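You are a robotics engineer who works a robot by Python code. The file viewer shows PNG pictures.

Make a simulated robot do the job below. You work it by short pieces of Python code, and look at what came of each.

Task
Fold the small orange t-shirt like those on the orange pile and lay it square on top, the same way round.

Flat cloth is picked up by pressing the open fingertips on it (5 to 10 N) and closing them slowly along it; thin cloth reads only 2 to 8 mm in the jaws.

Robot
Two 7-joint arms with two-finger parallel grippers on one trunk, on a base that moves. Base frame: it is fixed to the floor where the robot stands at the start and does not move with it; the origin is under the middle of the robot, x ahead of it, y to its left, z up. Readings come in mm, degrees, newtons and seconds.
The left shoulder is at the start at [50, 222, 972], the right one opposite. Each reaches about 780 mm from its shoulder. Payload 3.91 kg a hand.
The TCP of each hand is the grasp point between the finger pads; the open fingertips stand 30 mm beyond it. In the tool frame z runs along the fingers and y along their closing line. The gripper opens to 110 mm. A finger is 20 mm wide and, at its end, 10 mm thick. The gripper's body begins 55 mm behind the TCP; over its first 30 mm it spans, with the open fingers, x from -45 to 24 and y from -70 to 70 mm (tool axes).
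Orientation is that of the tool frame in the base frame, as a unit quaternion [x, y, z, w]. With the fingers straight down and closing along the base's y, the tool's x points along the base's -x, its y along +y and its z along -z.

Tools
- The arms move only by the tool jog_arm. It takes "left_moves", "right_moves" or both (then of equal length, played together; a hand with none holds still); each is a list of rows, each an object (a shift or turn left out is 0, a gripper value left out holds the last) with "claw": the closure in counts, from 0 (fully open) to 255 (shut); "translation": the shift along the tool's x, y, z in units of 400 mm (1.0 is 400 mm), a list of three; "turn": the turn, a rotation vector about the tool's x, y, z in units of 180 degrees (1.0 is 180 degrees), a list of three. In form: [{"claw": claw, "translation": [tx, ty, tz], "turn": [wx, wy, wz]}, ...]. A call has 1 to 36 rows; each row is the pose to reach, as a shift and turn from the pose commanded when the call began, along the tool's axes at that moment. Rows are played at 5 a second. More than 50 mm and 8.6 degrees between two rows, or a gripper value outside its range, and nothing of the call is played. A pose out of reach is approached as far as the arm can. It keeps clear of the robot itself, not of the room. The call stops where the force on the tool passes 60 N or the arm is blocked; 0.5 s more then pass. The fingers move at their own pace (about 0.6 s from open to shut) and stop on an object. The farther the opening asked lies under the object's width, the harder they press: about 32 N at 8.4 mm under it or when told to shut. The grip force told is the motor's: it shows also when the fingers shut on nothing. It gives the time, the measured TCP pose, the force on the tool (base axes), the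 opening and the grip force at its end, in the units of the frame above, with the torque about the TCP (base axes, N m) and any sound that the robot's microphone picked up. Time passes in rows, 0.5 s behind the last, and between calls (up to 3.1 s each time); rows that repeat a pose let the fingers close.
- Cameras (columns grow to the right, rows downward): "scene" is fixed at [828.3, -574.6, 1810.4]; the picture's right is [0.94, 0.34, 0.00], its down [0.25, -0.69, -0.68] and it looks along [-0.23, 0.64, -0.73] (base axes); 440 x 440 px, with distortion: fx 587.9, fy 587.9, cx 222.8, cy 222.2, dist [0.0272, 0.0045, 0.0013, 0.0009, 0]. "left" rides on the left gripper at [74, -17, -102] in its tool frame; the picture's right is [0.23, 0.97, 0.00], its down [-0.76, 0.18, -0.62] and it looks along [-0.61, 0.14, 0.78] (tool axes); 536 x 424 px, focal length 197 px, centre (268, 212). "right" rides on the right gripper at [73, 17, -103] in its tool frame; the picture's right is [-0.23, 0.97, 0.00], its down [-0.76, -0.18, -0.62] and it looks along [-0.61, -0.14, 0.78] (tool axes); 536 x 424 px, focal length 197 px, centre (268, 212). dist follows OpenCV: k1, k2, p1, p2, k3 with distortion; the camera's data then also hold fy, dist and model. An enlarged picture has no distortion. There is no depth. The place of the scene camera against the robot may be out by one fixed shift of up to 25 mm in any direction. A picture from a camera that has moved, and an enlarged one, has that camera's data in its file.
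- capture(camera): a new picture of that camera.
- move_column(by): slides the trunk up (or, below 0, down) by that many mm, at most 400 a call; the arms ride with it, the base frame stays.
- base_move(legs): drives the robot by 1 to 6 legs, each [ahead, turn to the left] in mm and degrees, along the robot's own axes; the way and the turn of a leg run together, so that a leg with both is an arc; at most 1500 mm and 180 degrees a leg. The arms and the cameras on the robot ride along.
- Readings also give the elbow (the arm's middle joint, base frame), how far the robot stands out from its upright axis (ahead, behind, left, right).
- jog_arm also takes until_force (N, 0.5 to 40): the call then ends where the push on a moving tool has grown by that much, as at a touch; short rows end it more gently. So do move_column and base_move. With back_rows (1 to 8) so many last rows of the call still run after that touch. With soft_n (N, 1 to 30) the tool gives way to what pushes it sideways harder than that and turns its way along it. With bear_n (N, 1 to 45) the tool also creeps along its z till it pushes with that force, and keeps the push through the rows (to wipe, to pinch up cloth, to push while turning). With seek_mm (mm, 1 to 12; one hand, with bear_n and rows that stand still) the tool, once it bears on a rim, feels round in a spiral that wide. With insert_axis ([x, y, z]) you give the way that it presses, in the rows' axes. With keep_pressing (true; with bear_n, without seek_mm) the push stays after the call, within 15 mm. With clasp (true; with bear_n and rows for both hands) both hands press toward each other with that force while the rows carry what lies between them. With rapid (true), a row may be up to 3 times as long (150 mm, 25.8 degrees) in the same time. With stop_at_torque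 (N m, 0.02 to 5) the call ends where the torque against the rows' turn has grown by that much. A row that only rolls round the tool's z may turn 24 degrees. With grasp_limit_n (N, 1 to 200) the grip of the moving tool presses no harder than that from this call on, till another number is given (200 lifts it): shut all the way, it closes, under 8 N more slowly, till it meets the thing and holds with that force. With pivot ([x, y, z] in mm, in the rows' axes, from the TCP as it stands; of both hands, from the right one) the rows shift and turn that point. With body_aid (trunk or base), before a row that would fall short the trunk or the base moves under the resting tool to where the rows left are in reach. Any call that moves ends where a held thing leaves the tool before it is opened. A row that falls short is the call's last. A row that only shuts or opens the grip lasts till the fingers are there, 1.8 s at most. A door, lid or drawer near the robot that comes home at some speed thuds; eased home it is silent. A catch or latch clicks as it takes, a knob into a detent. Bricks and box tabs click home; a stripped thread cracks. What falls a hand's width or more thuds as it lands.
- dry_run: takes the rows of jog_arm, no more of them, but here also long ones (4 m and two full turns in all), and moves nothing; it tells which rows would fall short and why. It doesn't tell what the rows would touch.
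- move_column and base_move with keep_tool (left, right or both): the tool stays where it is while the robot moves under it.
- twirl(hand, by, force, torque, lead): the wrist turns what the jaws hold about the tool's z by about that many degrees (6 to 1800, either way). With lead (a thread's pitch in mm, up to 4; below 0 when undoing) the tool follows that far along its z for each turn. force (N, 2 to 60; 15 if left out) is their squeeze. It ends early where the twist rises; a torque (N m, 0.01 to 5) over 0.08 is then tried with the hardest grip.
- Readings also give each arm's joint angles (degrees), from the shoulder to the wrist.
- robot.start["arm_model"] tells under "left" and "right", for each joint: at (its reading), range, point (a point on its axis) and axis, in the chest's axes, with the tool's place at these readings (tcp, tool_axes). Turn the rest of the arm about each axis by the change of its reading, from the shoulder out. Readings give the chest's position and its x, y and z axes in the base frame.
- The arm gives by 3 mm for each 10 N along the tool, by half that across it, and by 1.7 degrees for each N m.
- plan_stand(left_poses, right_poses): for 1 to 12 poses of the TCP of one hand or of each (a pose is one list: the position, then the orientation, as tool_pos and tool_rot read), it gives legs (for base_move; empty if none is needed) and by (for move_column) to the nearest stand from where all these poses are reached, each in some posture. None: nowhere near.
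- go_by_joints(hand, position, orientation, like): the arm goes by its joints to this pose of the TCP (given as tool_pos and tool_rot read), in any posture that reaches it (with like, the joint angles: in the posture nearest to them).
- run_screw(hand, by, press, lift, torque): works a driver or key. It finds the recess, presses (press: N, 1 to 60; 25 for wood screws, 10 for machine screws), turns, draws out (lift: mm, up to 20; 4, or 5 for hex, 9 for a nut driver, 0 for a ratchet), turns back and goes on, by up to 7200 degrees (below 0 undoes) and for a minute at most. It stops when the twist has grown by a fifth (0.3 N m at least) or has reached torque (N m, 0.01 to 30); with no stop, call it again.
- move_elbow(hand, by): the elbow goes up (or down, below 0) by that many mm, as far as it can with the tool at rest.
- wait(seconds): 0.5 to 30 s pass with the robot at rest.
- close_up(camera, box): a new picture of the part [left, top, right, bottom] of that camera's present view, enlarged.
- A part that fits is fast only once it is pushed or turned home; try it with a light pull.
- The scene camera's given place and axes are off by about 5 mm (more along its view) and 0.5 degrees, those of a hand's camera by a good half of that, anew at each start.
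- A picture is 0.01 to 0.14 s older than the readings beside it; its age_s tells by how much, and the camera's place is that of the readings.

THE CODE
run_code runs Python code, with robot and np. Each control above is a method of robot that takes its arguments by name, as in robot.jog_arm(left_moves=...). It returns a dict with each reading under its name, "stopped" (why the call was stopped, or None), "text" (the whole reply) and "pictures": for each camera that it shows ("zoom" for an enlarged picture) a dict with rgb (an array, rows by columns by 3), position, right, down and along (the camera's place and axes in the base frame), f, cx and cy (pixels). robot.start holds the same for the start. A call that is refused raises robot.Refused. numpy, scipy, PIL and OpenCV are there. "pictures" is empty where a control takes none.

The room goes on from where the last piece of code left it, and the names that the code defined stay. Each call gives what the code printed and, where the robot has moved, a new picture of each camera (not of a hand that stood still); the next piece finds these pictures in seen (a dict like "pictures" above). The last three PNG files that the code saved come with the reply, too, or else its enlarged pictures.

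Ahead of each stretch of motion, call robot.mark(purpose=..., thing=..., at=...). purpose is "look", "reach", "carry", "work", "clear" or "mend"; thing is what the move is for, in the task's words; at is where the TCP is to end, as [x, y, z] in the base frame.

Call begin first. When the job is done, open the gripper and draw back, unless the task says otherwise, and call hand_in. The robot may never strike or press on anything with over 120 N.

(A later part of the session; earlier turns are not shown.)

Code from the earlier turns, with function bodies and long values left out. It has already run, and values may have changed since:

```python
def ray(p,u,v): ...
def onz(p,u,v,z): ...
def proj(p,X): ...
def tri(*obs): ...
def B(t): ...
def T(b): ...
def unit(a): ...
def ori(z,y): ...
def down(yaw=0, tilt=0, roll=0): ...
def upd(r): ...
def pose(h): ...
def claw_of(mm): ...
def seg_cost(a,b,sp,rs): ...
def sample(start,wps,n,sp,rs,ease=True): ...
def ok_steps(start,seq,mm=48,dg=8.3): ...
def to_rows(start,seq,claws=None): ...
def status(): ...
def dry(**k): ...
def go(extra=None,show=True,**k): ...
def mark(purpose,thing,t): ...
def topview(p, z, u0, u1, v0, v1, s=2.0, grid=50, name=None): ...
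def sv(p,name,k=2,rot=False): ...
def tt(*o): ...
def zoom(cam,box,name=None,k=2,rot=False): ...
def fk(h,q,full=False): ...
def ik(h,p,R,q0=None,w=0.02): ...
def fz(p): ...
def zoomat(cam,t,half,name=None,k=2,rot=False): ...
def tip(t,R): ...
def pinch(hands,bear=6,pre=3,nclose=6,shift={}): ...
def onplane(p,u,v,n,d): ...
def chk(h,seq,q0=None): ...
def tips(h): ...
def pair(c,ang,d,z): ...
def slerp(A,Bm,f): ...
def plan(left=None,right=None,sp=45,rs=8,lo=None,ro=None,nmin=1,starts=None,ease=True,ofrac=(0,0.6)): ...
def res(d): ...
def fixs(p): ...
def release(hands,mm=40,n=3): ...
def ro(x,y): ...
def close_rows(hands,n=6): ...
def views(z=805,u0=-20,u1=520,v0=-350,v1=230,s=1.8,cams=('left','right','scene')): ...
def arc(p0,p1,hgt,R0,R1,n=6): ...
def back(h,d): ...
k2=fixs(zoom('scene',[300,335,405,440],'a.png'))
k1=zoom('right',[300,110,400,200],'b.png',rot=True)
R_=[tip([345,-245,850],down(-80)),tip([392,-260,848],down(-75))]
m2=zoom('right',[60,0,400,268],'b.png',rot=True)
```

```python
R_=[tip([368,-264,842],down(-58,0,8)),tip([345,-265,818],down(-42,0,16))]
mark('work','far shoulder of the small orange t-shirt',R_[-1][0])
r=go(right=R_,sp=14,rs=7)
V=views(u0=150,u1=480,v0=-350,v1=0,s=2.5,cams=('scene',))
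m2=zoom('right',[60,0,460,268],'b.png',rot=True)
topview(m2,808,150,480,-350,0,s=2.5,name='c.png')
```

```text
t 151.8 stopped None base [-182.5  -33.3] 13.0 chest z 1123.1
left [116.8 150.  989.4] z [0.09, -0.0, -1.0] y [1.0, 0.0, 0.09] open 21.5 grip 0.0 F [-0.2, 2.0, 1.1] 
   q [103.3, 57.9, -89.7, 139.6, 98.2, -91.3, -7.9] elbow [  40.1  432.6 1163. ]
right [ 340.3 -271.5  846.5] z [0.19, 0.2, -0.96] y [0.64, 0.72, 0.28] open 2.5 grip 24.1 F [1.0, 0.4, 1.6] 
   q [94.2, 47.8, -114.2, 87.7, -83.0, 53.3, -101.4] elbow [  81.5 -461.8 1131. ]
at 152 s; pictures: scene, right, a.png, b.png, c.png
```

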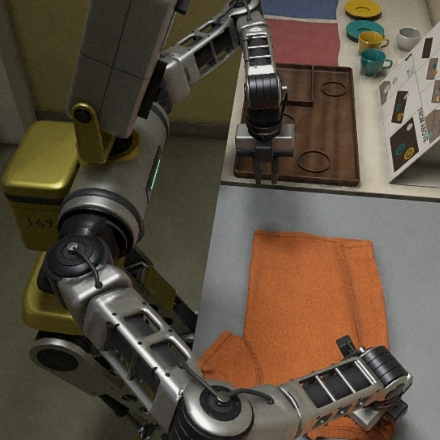

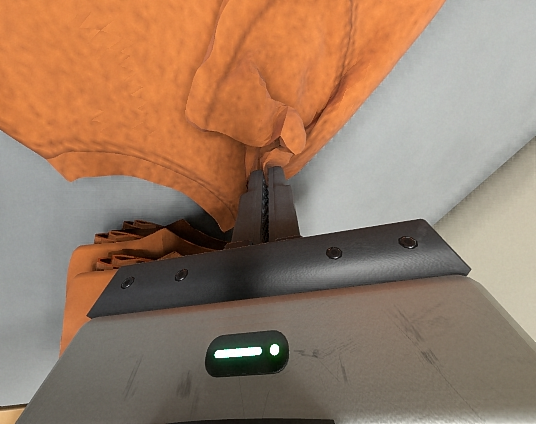

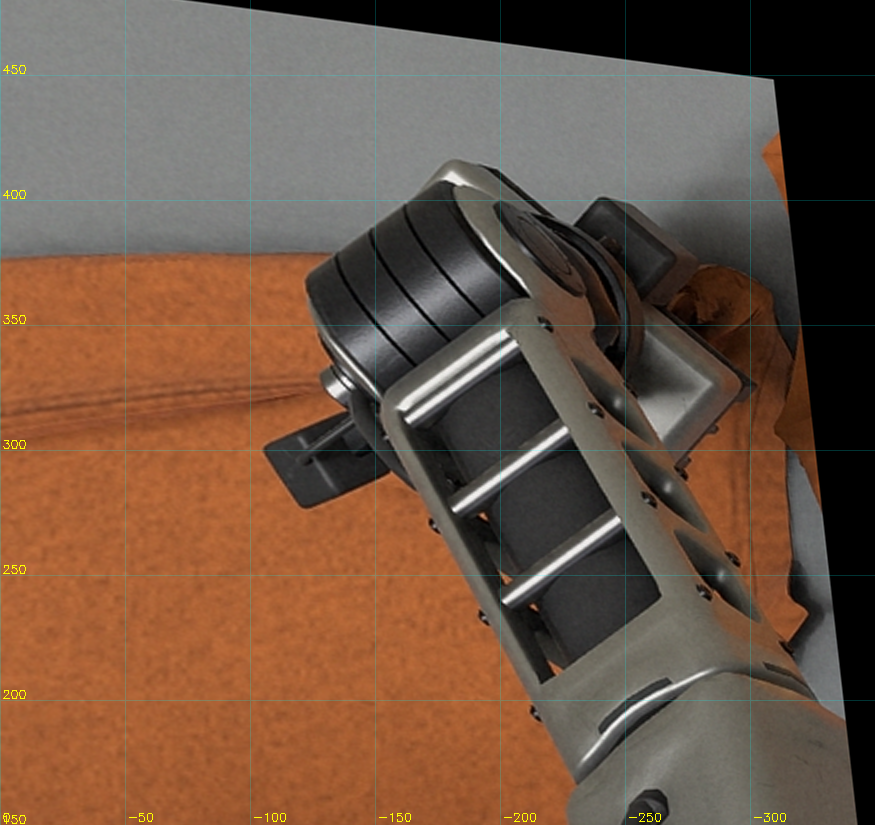

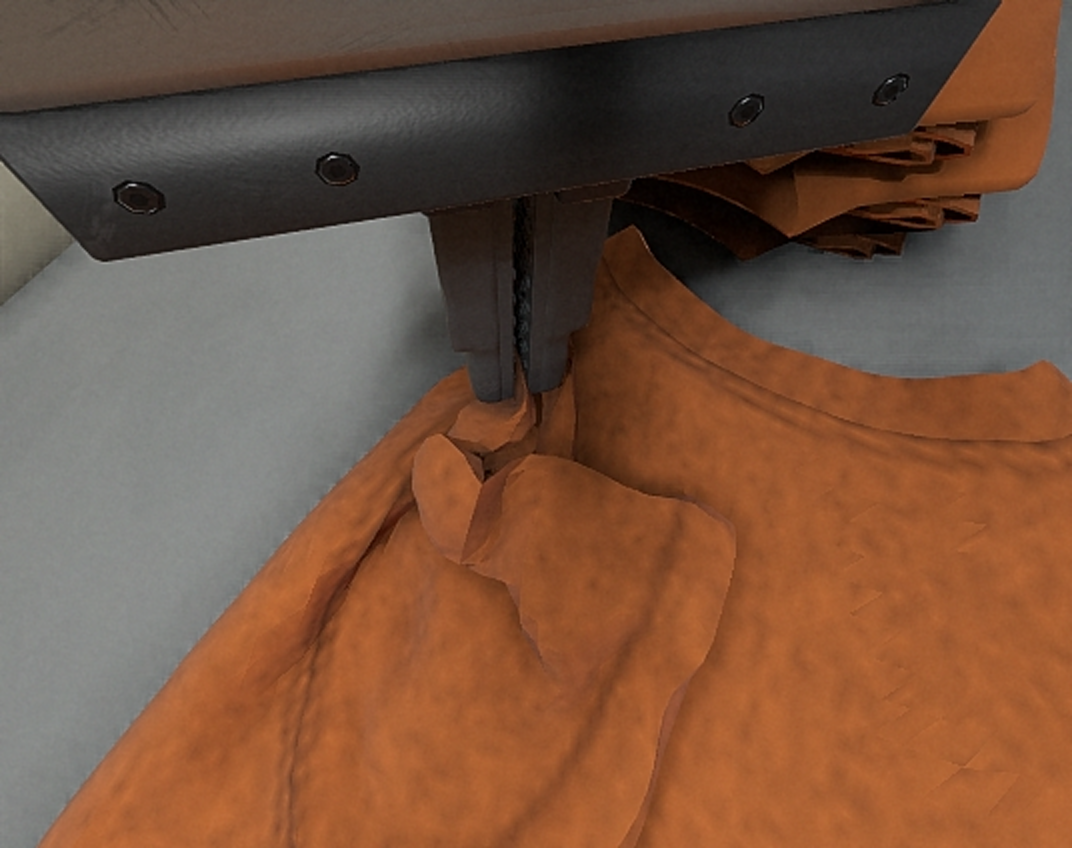

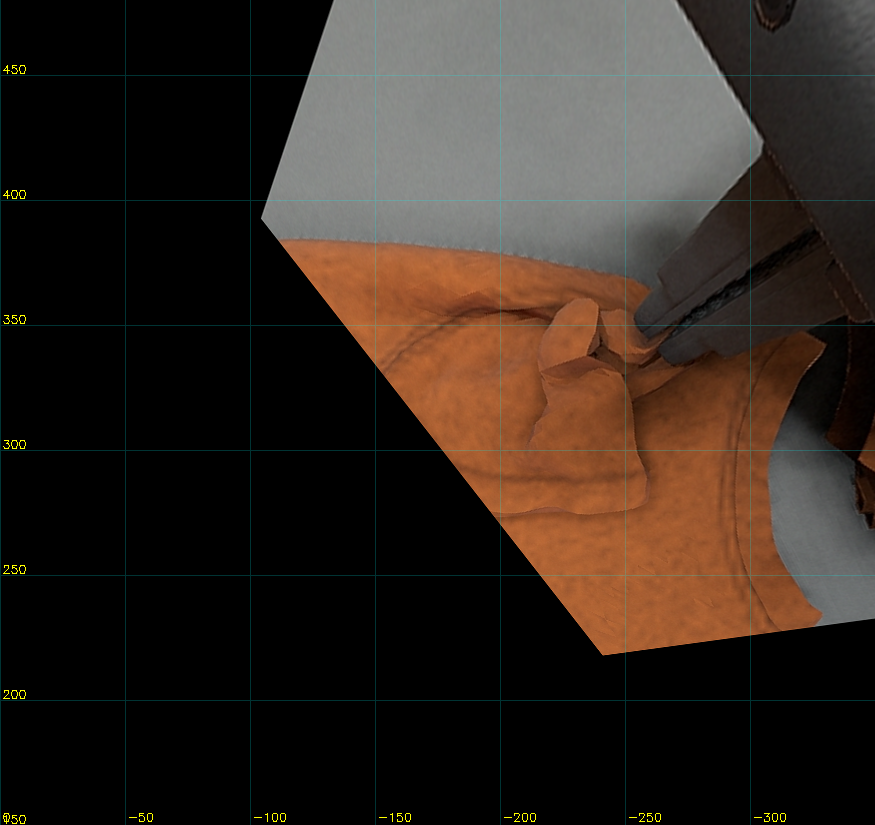

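```python
mark('mend','far sleeve of the small orange t-shirt',[283,-250,900])
release(['right'],18)
R_=[back('right',35),tip([283,-250,870],down(-48))]
r=go(right=R_,ro=34,ofrac=(0.5,1),sp=25)
m2=zoomat('right',[310,-245,810],140,'b.png',rot=True)
topview(m2,809,220,420,-340,-140,s=4,grid=20,name='c.png')
```

```text
t 158.5 stopped None base [-182.5  -33.4] 13.0 chest z 1123.1
left [116.7 149.7 989.5] z [0.09, -0.0, -1.0] y [1.0, 0.0, 0.09] open 21.5 grip 0.0 F [-0.9, 2.2, -0.3] 
   q [103.3, 57.9, -89.7, 139.6, 98.2, -91.3, -7.9] elbow [  41.1  432.4 1163. ]
right [ 282.2 -250.1  900. ] z [0.0, -0.0, -1.0] y [0.74, 0.67, -0.0] open 34.6 grip 0.1 F [1.2, 1.8, -1.1] 
   q [104.0, 44.3, -115.5, 97.9, -82.1, 73.4, -82.0] elbow [  88.6 -449.1 1169. ]
at 158 s; pictures: scene, right, b.png, c.png
```

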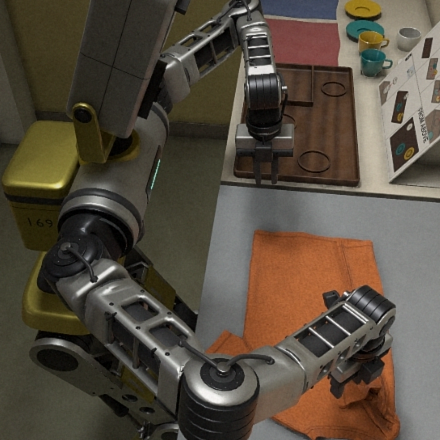

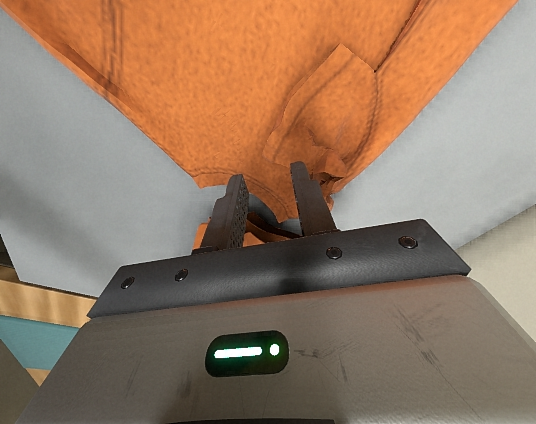

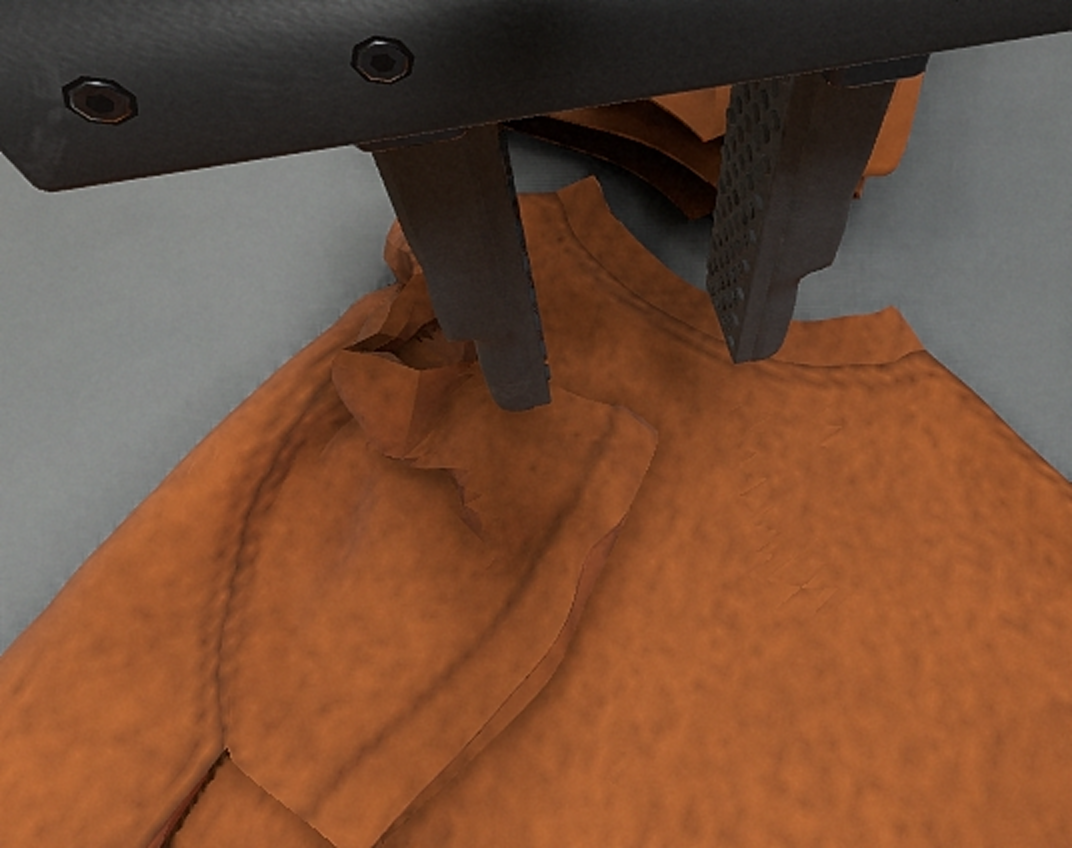

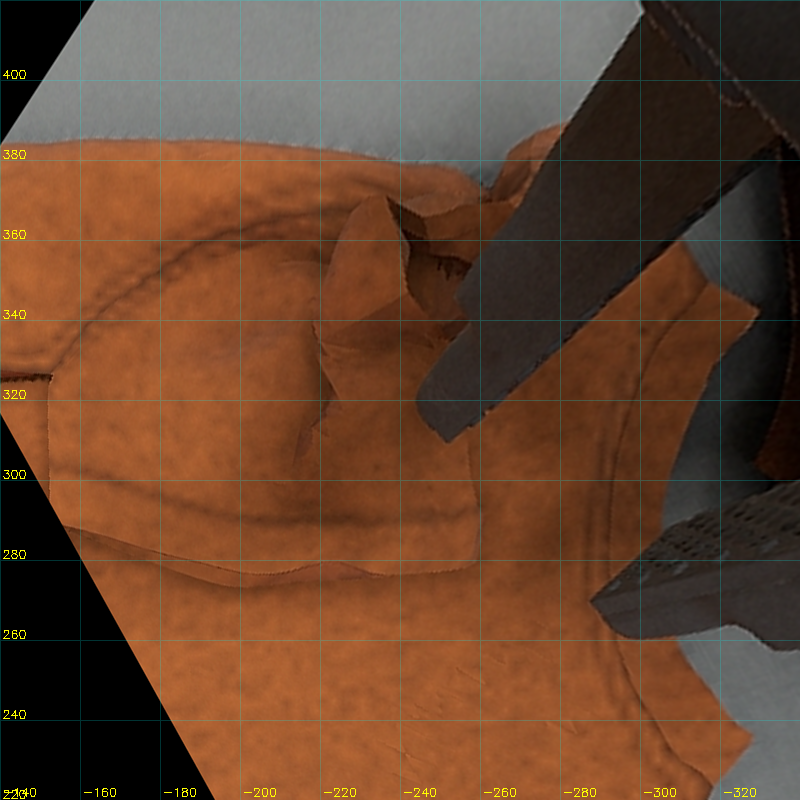

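```python
R_=[tip([281,-251,806.5],down(-50))]
r=go(right=R_,sp=20,show=False)
r=close_rows(['right'],4)
R_=[tip([272,-248,824],down(-54,0,5)),tip([245,-236,822],down(-68,0,15))]
mark('work','far sleeve of the small orange t-shirt',R_[-1][0])
r=go(right=R_,sp=10,rs=5)
V=views(u0=150,u1=480,v0=-350,v1=0,s=2.5,cams=('scene',))
m2=zoom('right',[160,0,500,268],'b.png',rot=True)
topview(m2,810,150,480,-350,0,s=2.5,name='c.png')
```

```text
t 160.9 stopped None base [-182.5  -33.4] 13.0 chest z 1122.9
left [116.7 149.9 989.5] z [0.09, -0.0, -1.0] y [1.0, 0.0, 0.09] open 21.5 grip 0.0 F [-0.3, 3.2, -1.1] 
   q [103.3, 57.9, -89.7, 139.5, 98.3, -91.3, -7.9] elbow [  41.1  432.4 1163. ]
right [ 281.  -250.6  837.1] z [-0.0, 0.01, -1.0] y [0.77, 0.64, 0.0] open 2.4 grip 25.8 F [-0.3, 1.3, 0.3] 
   q [97.7, 42.5, -119.1, 95.3, -85.8, 65.6, -79.7] elbow [  98.5 -442.2 1144. ]
t 163.0 stopped None base [-182.5  -33.4] 13.0 chest z 1122.9
left [116.7 149.9 989.5] z [0.09, -0.0, -1.0] y [1.0, 0.0, 0.09] open 21.5 grip 0.1 F [-0.3, 3.2, -1.1] 
   q [103.3, 57.9, -89.7, 139.5, 98.3, -91.3, -7.9] elbow [  40.1  432.6 1163. ]
right [ 238.2 -239.   850.3] z [0.24, 0.09, -0.97] y [0.89, 0.37, 0.26] open 2.4 grip 25.2 F [0.5, 0.6, -1.7] 
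   q [99.8, 54.2, -120.2, 117.9, -107.2, 57.0, -43.7] elbow [  55.3 -485.3 1145. ]
at 163 s; pictures: scene, right, a.png, b.png, c.png
```

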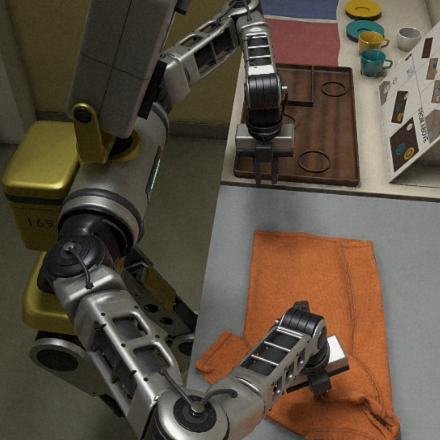

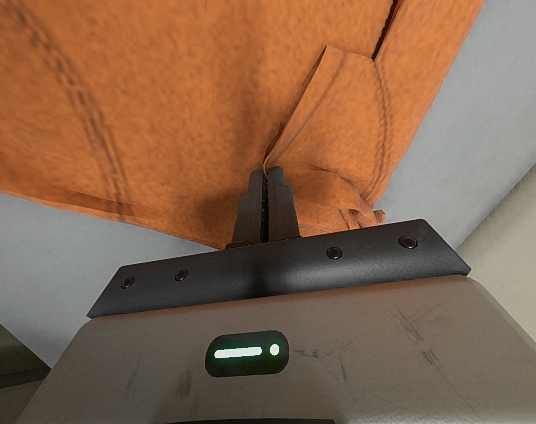

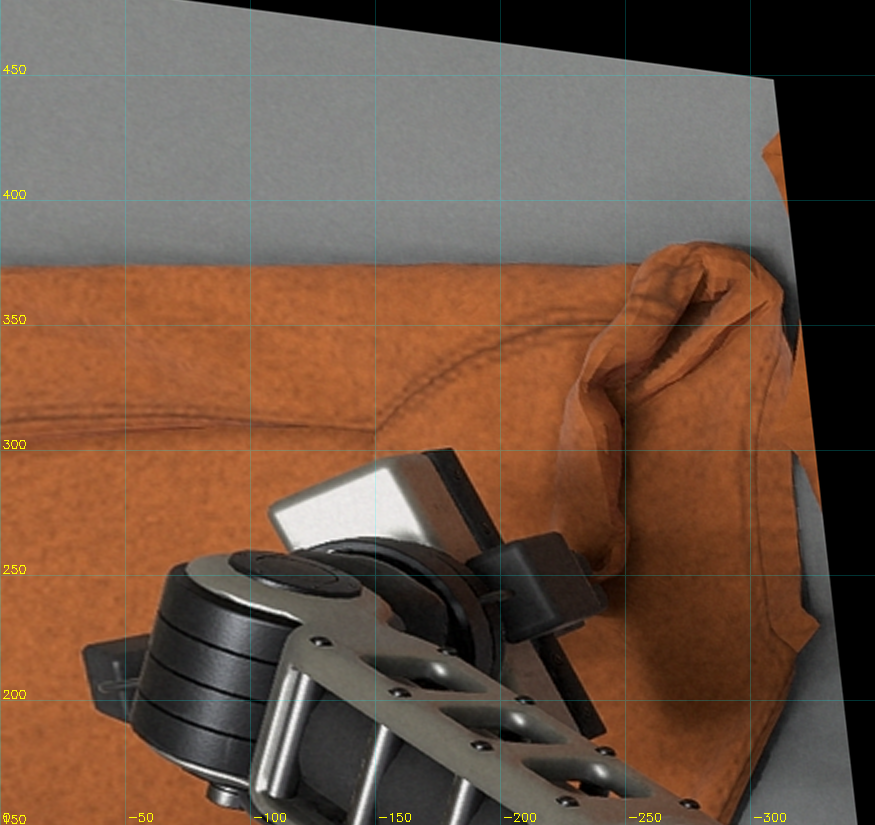

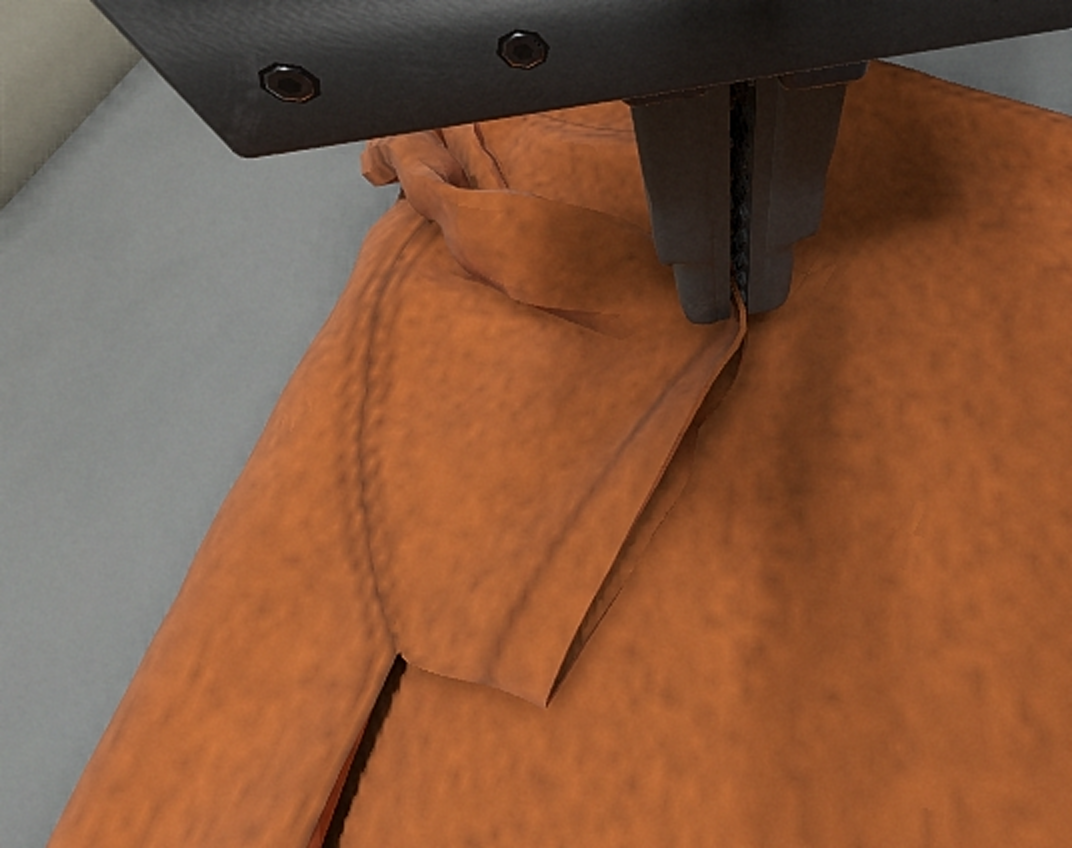

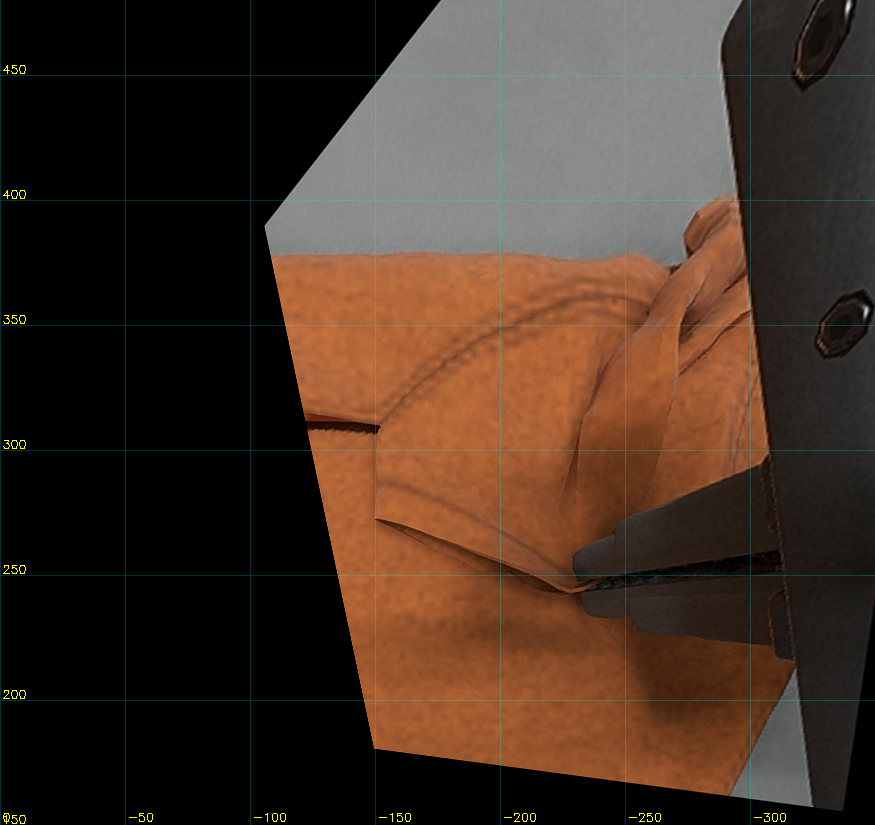

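```python
R_=[tip([300,-232,895],down(-72,5,15)),tip([400,-226,925],down(-72,12,18)),tip([475,-222,880],down(-66,18,24)),tip([505,-220,840],down(-62,20,28))]
L=[tip([140,60,950],down(-80,5,5)),tip([175,-70,930],down(-62,12,0)),tip([225,-200,870],down(-48,18,0)),tip([240,-240,804.5],down(-45,20,0))]
R2=[tip([541,-216,816],down(-62,20,30))]
dry(left=L,right=R_,sp=40);dry(right=R_+R2)
mark('mend','far sleeve of the small orange t-shirt',R2[-1][0])
r=go(left=L,right=R_,sp=40,lo=16)
r=go(right=R2,sp=10)
V=views(u0=150,u1=560,v0=-350,v1=0,s=2.2,cams=('scene','right','left'))
```

```text
13 rows; every row is in reach
11 rows; every row is in reach
t 166.3 stopped None base [-182.5  -33.4] 13.0 chest z 1119.2
left [ 232.8 -232.7  833.9] z [0.24, -0.24, -0.94] y [0.71, 0.71, -0.0] open 15.5 grip 0.1 F [-1.9, 2.4, 6.7] 
   q [81.6, -15.5, -102.1, 68.9, 71.5, -63.4, 45.7] elbow [ 147.6   92.1 1074. ]
right [ 487.9 -218.7  864.6] z [0.56, -0.05, -0.83] y [0.71, 0.55, 0.44] open 2.3 grip 25.2 F [0.9, -1.8, -0.6] 
   q [92.1, 22.3, -116.3, 61.0, -105.6, 45.9, -70.5] elbow [ 150.3 -350.8 1121. ]
t 167.9 stopped None base [-182.5  -33.4] 13.0 chest z 1119.1
left [ 233.  -232.6  833.9] z [0.24, -0.24, -0.94] y [0.71, 0.71, -0.0] open 15.5 grip 0.0 F [-1.8, 2.3, 6.3] 
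   q [81.6, -15.5, -102.1, 68.9, 71.5, -63.4, 45.8] elbow [ 147.6   92.1 1074. ]
right [ 523.9 -215.6  840.6] z [0.58, -0.03, -0.82] y [0.69, 0.55, 0.47] open 2.3 grip 25.3 F [0.2, -1.3, -0.9] 
   q [85.0, 14.6, -112.6, 41.9, -99.5, 41.1, -83.3] elbow [ 158.7 -311.6 1086. ]
at 170 s; pictures: scene, right, left, a.png, b.png, c.png
```

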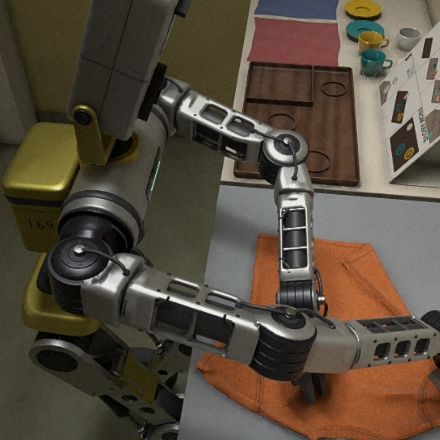

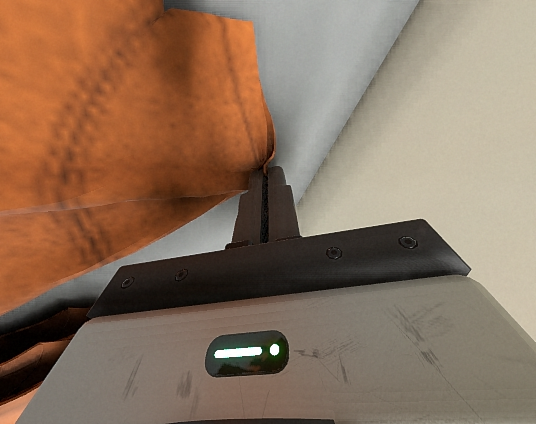

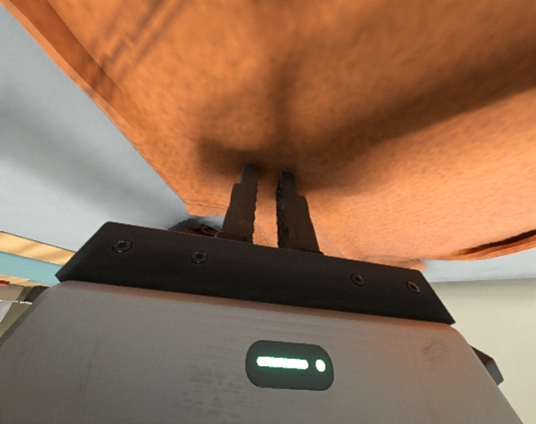

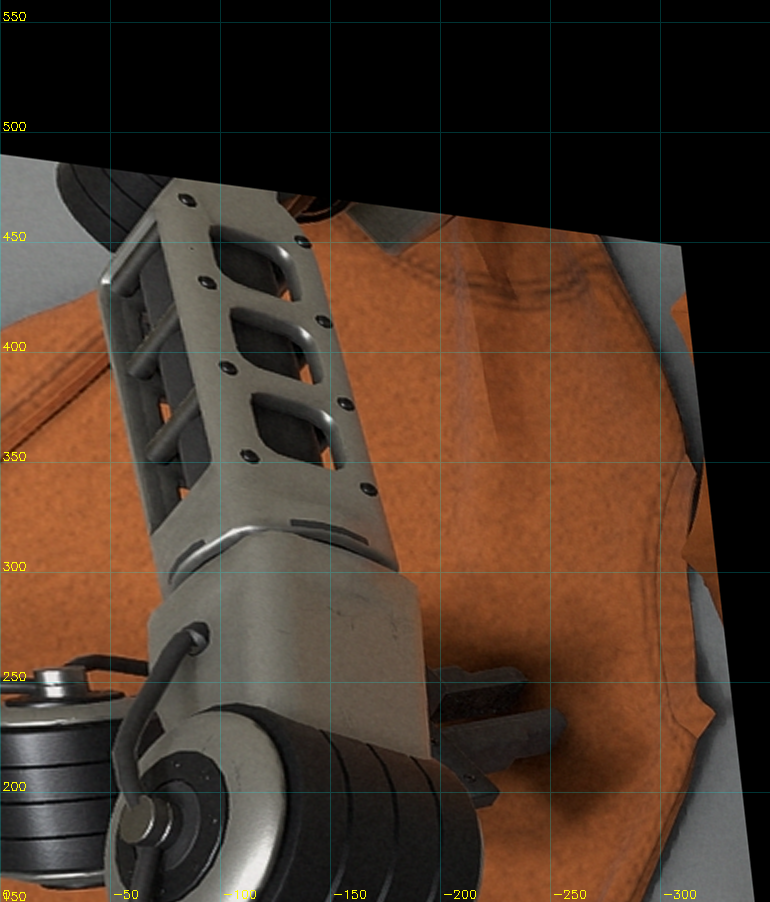

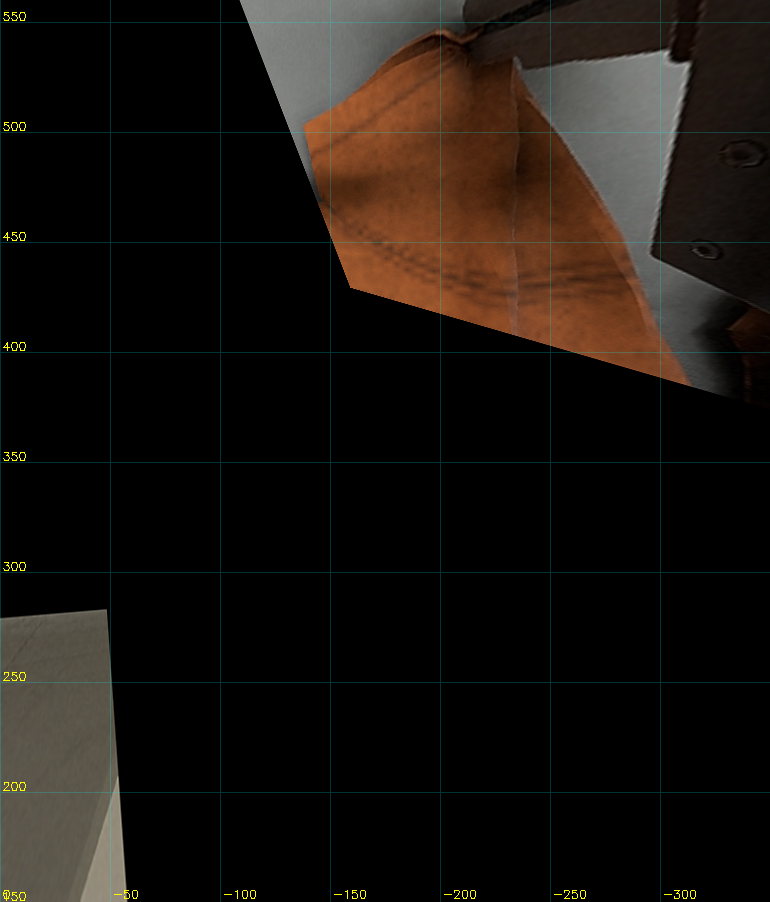

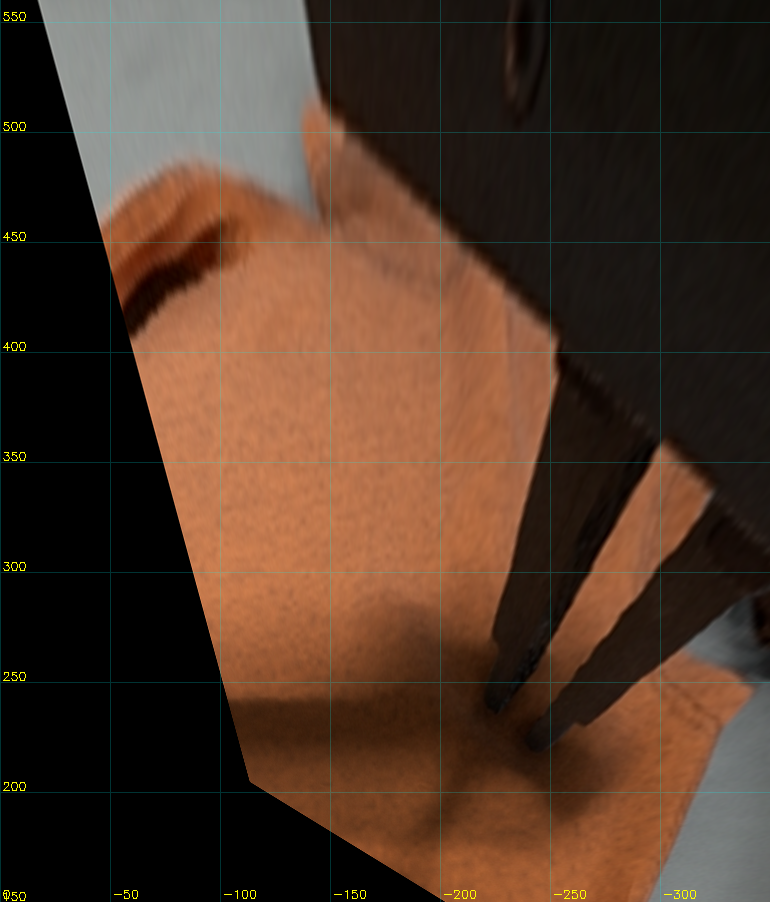

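```python
L=[tip([232,-230,850],down(-47,18)),tip([190,-110,930],down(-62,10)),tip([140,50,940],down(-80,3)),tip([100,135,900],down(-90)),tip([98,136,890],down(-90))]
R_=[tip([522,-214,862],down(-66,18,28)),tip([470,-211,900],down(-74,12,26)),tip([390,-208,905],down(-86,5,25)),tip([320,-208,872],down(-96,0,25)),tip([272,-210,832],down(-100,0,25))]
dry(left=L,right=R_,sp=35)
mark('work','far side of the small orange t-shirt',R_[-1][0])
r=go(left=L,right=R_,sp=35,lo=36)
V=views(u0=100,u1=480,v0=-350,v1=220,s=1.8,cams=('scene','right'))
m2=zoom('right',[130,0,500,280],'c.png',rot=True)
```

```text
19 rows; every row is in reach
t 178.4 stopped None base [-182.5  -33.4] 13.0 chest z 1122.8
left [ 97.2 136.2 919. ] z [0.0, -0.0, -1.0] y [1.0, 0.01, 0.0] open 36.5 grip 0.1 F [0.6, 3.1, 0.4] 
   q [92.6, 54.5, -96.4, 140.8, 87.5, -86.2, -3.2] elbow [  59.1  421.9 1129. ]
right [ 259.4 -209.1  859.3] z [0.42, -0.07, -0.91] y [0.89, -0.15, 0.42] open 2.3 grip 25.4 F [2.6, 0.1, -0.7] 
   q [99.5, 43.0, -120.3, 119.4, -123.1, 66.4, 6.4] elbow [  95.9 -444.7 1151. ]
at 178 s; pictures: scene, right, left, a.png, b.png, c.png
```

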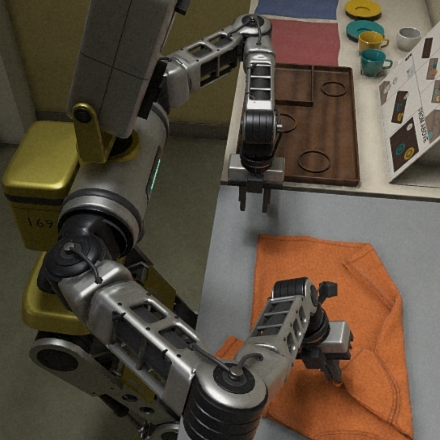

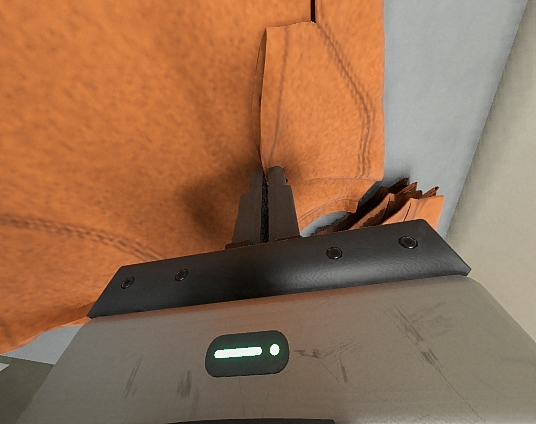

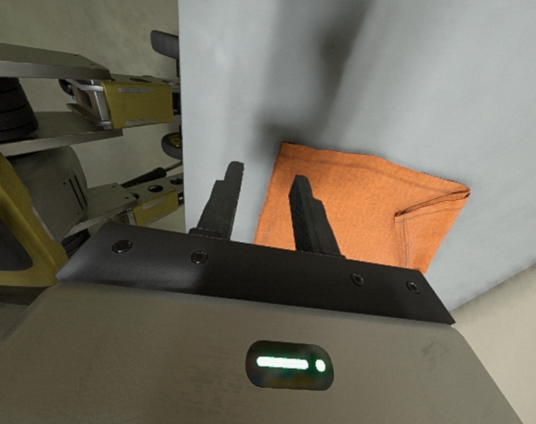

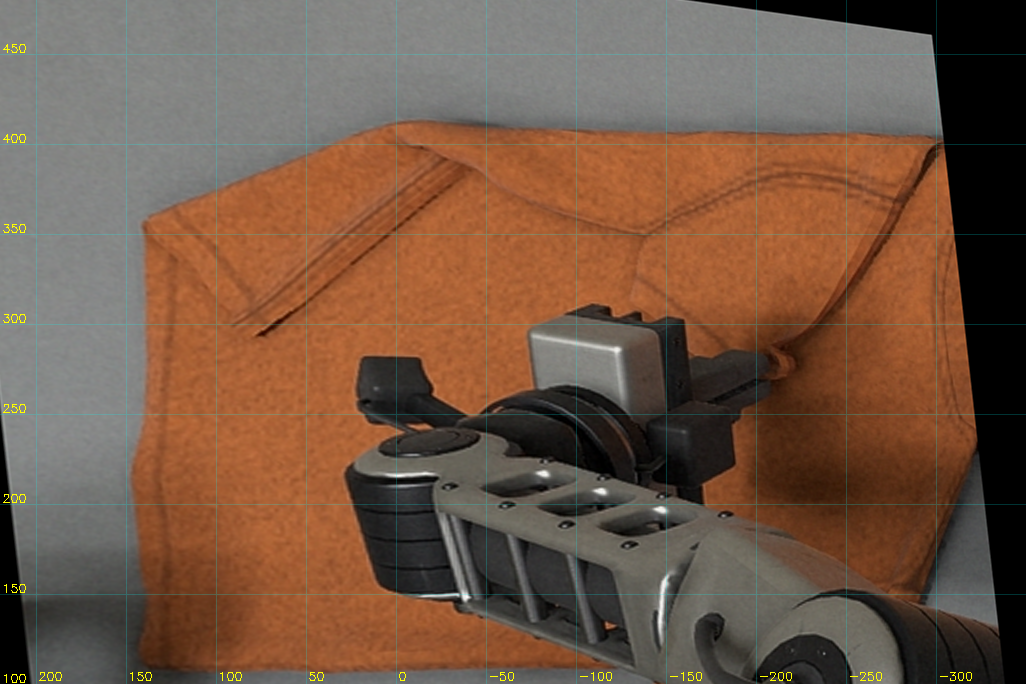

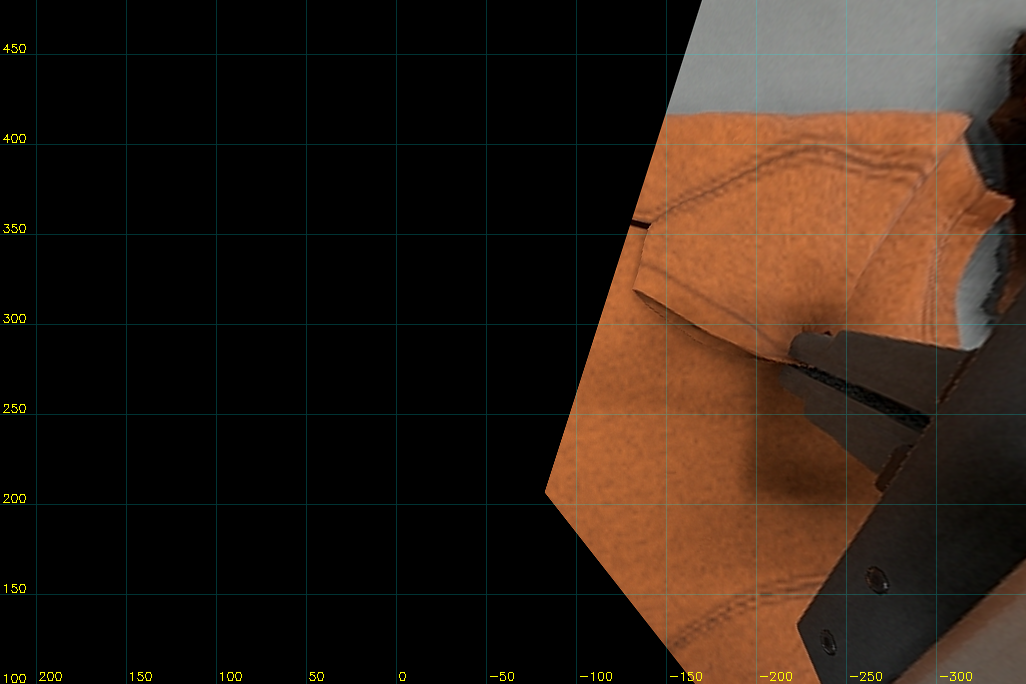

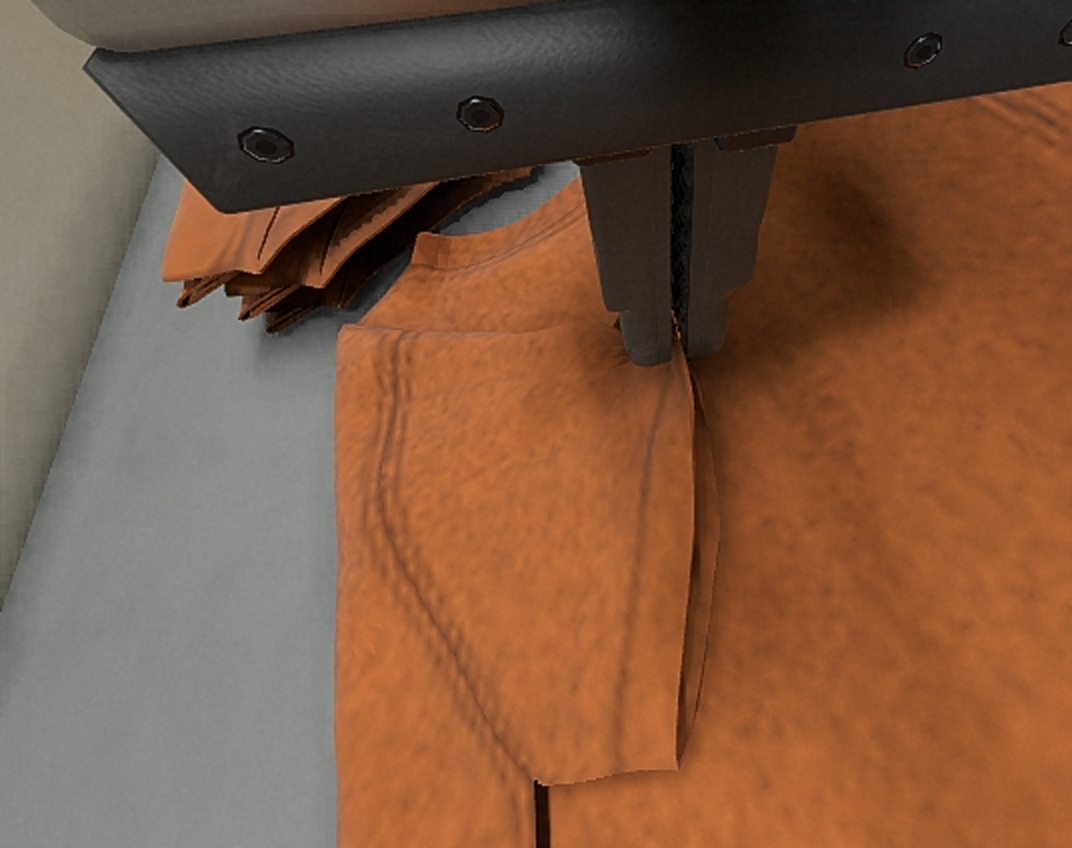

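```python
zl=zoom('left',[240,110,500,300])
topview(zl,806,60,460,-80,200,s=2.5,grid=20,name='a.png')
k2=fixs(zoom('scene',[190,300,440,440]))
topview(k2,806,0,460,-340,-60,s=2.5,grid=20,name='b.png')
print('far collar tip',[T(onz(m2,*ro(417,234),z)) for z in (805,812,820)])
print('F',[T(onz(m2,*ro(341,326),z)) for z in (808,815)])
```

```text
far collar tip [array([ 370.1, -345.1,  805. ]), array([ 364.4, -335.5,  812. ]), array([ 357.9, -324.5,  820. ])]
F [array([ 412.5, -317.4,  808. ]), array([ 404.8, -308.9,  815. ])]
at 178 s; pictures: a.png, b.png
```

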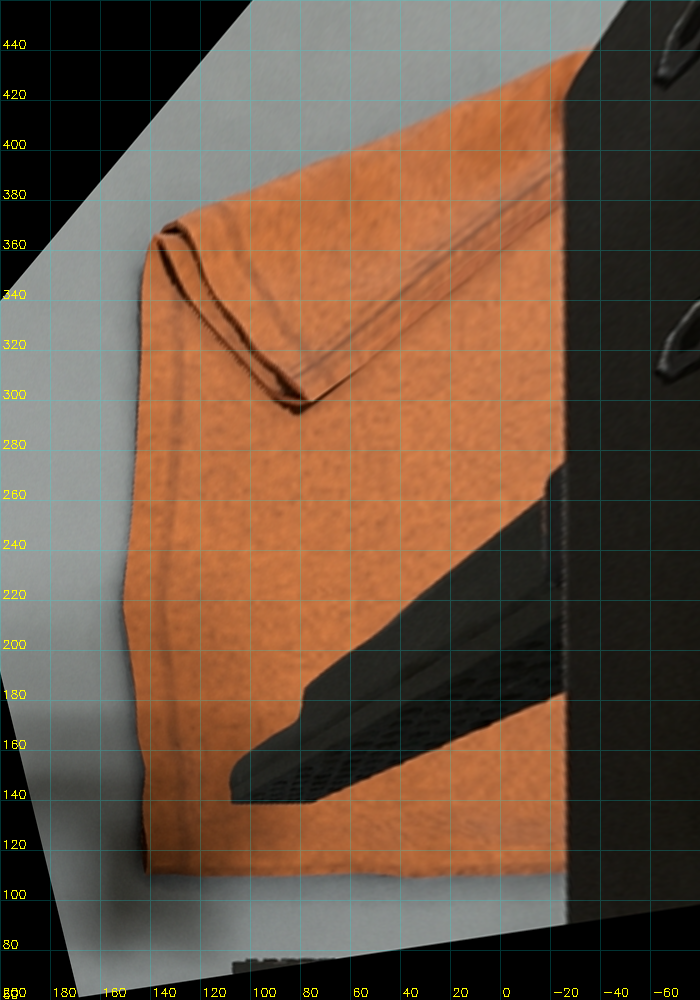

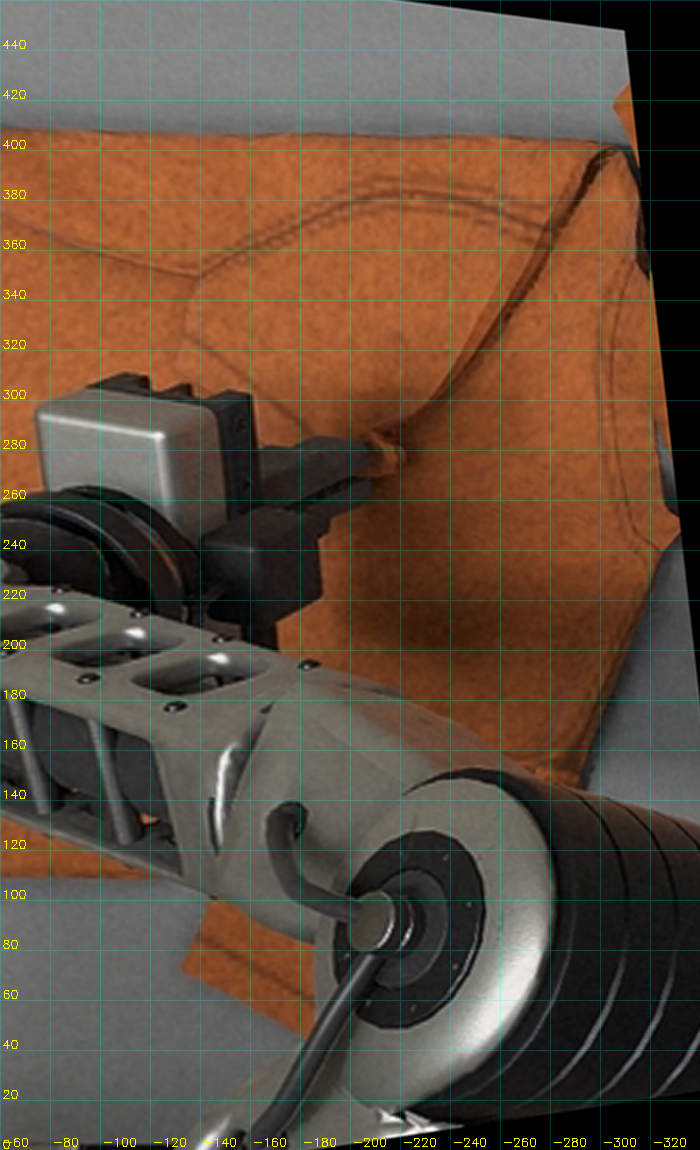

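```python
L=[tip([260,90,880],down(-92)),tip([302,79,845],down(-94)),tip([303,79,806.5],down(-95))]
mark('mend','far hem corner of the small orange t-shirt',L[-1][0])
r=go(left=L,sp=35,show=False)
r=close_rows(['left'],4)
m1=zoomat('left',[303,79,808],100,'c.png',rot=True)
L=[tip([335,98,842],down(-82,0,8)),tip([335,122,845],down(-72,0,16)),tip([305,129,816],down(-62,0,24))]
R_=[tip([268,-210,830],down(-100,0,25)),tip([262,-210,826],down(-100,0,25)),tip([254,-210,818],down(-100,0,26))]
mark('work','far side of the small orange t-shirt',L[-1][0])
r=go(left=L,right=R_,sp=16,rs=6)
V=views(u0=60,u1=460,v0=-350,v1=200,s=1.8,cams=('scene',))
```

```text
t 182.5 stopped None base [-182.5  -33.4] 13.0 chest z 1122.9
left [303.   78.1 835.5] z [0.0, 0.0, -1.0] y [1.0, -0.09, 0.0] open 2.9 grip 26.5 F [0.9, 1.6, 3.0] 
   q [82.8, 27.3, -97.9, 85.1, 84.5, -78.3, -36.2] elbow [ 141.2  309.6 1086. ]
right [ 259.5 -209.2  859.4] z [0.42, -0.07, -0.91] y [0.89, -0.15, 0.42] open 2.3 grip 24.7 F [2.4, 0.1, -1.6] 
   q [99.5, 43.1, -120.3, 119.4, -123.1, 66.3, 6.3] elbow [  95.9 -444.7 1151. ]
t 185.2 stopped None base [-182.5  -33.4] 13.0 chest z 1122.7
left [293.7 122.5 844.1] z [0.35, 0.19, -0.92] y [0.81, 0.43, 0.4] open 2.9 grip 26.3 F [-0.2, 2.9, 1.0] 
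   q [85.2, 34.9, -104.2, 105.6, 57.7, -80.3, 15.4] elbow [ 123.9  344.6 1096. ]
right [ 241.2 -207.9  844.7] z [0.43, -0.07, -0.9] y [0.89, -0.16, 0.44] open 2.3 grip 25.5 F [-0.7, -2.1, -0.7] 
   q [97.1, 43.5, -121.4, 122.8, -128.8, 67.7, 11.6] elbow [  95.4 -446.6 1140. ]
at 185 s; pictures: scene, right, left, c.png, a.png
```

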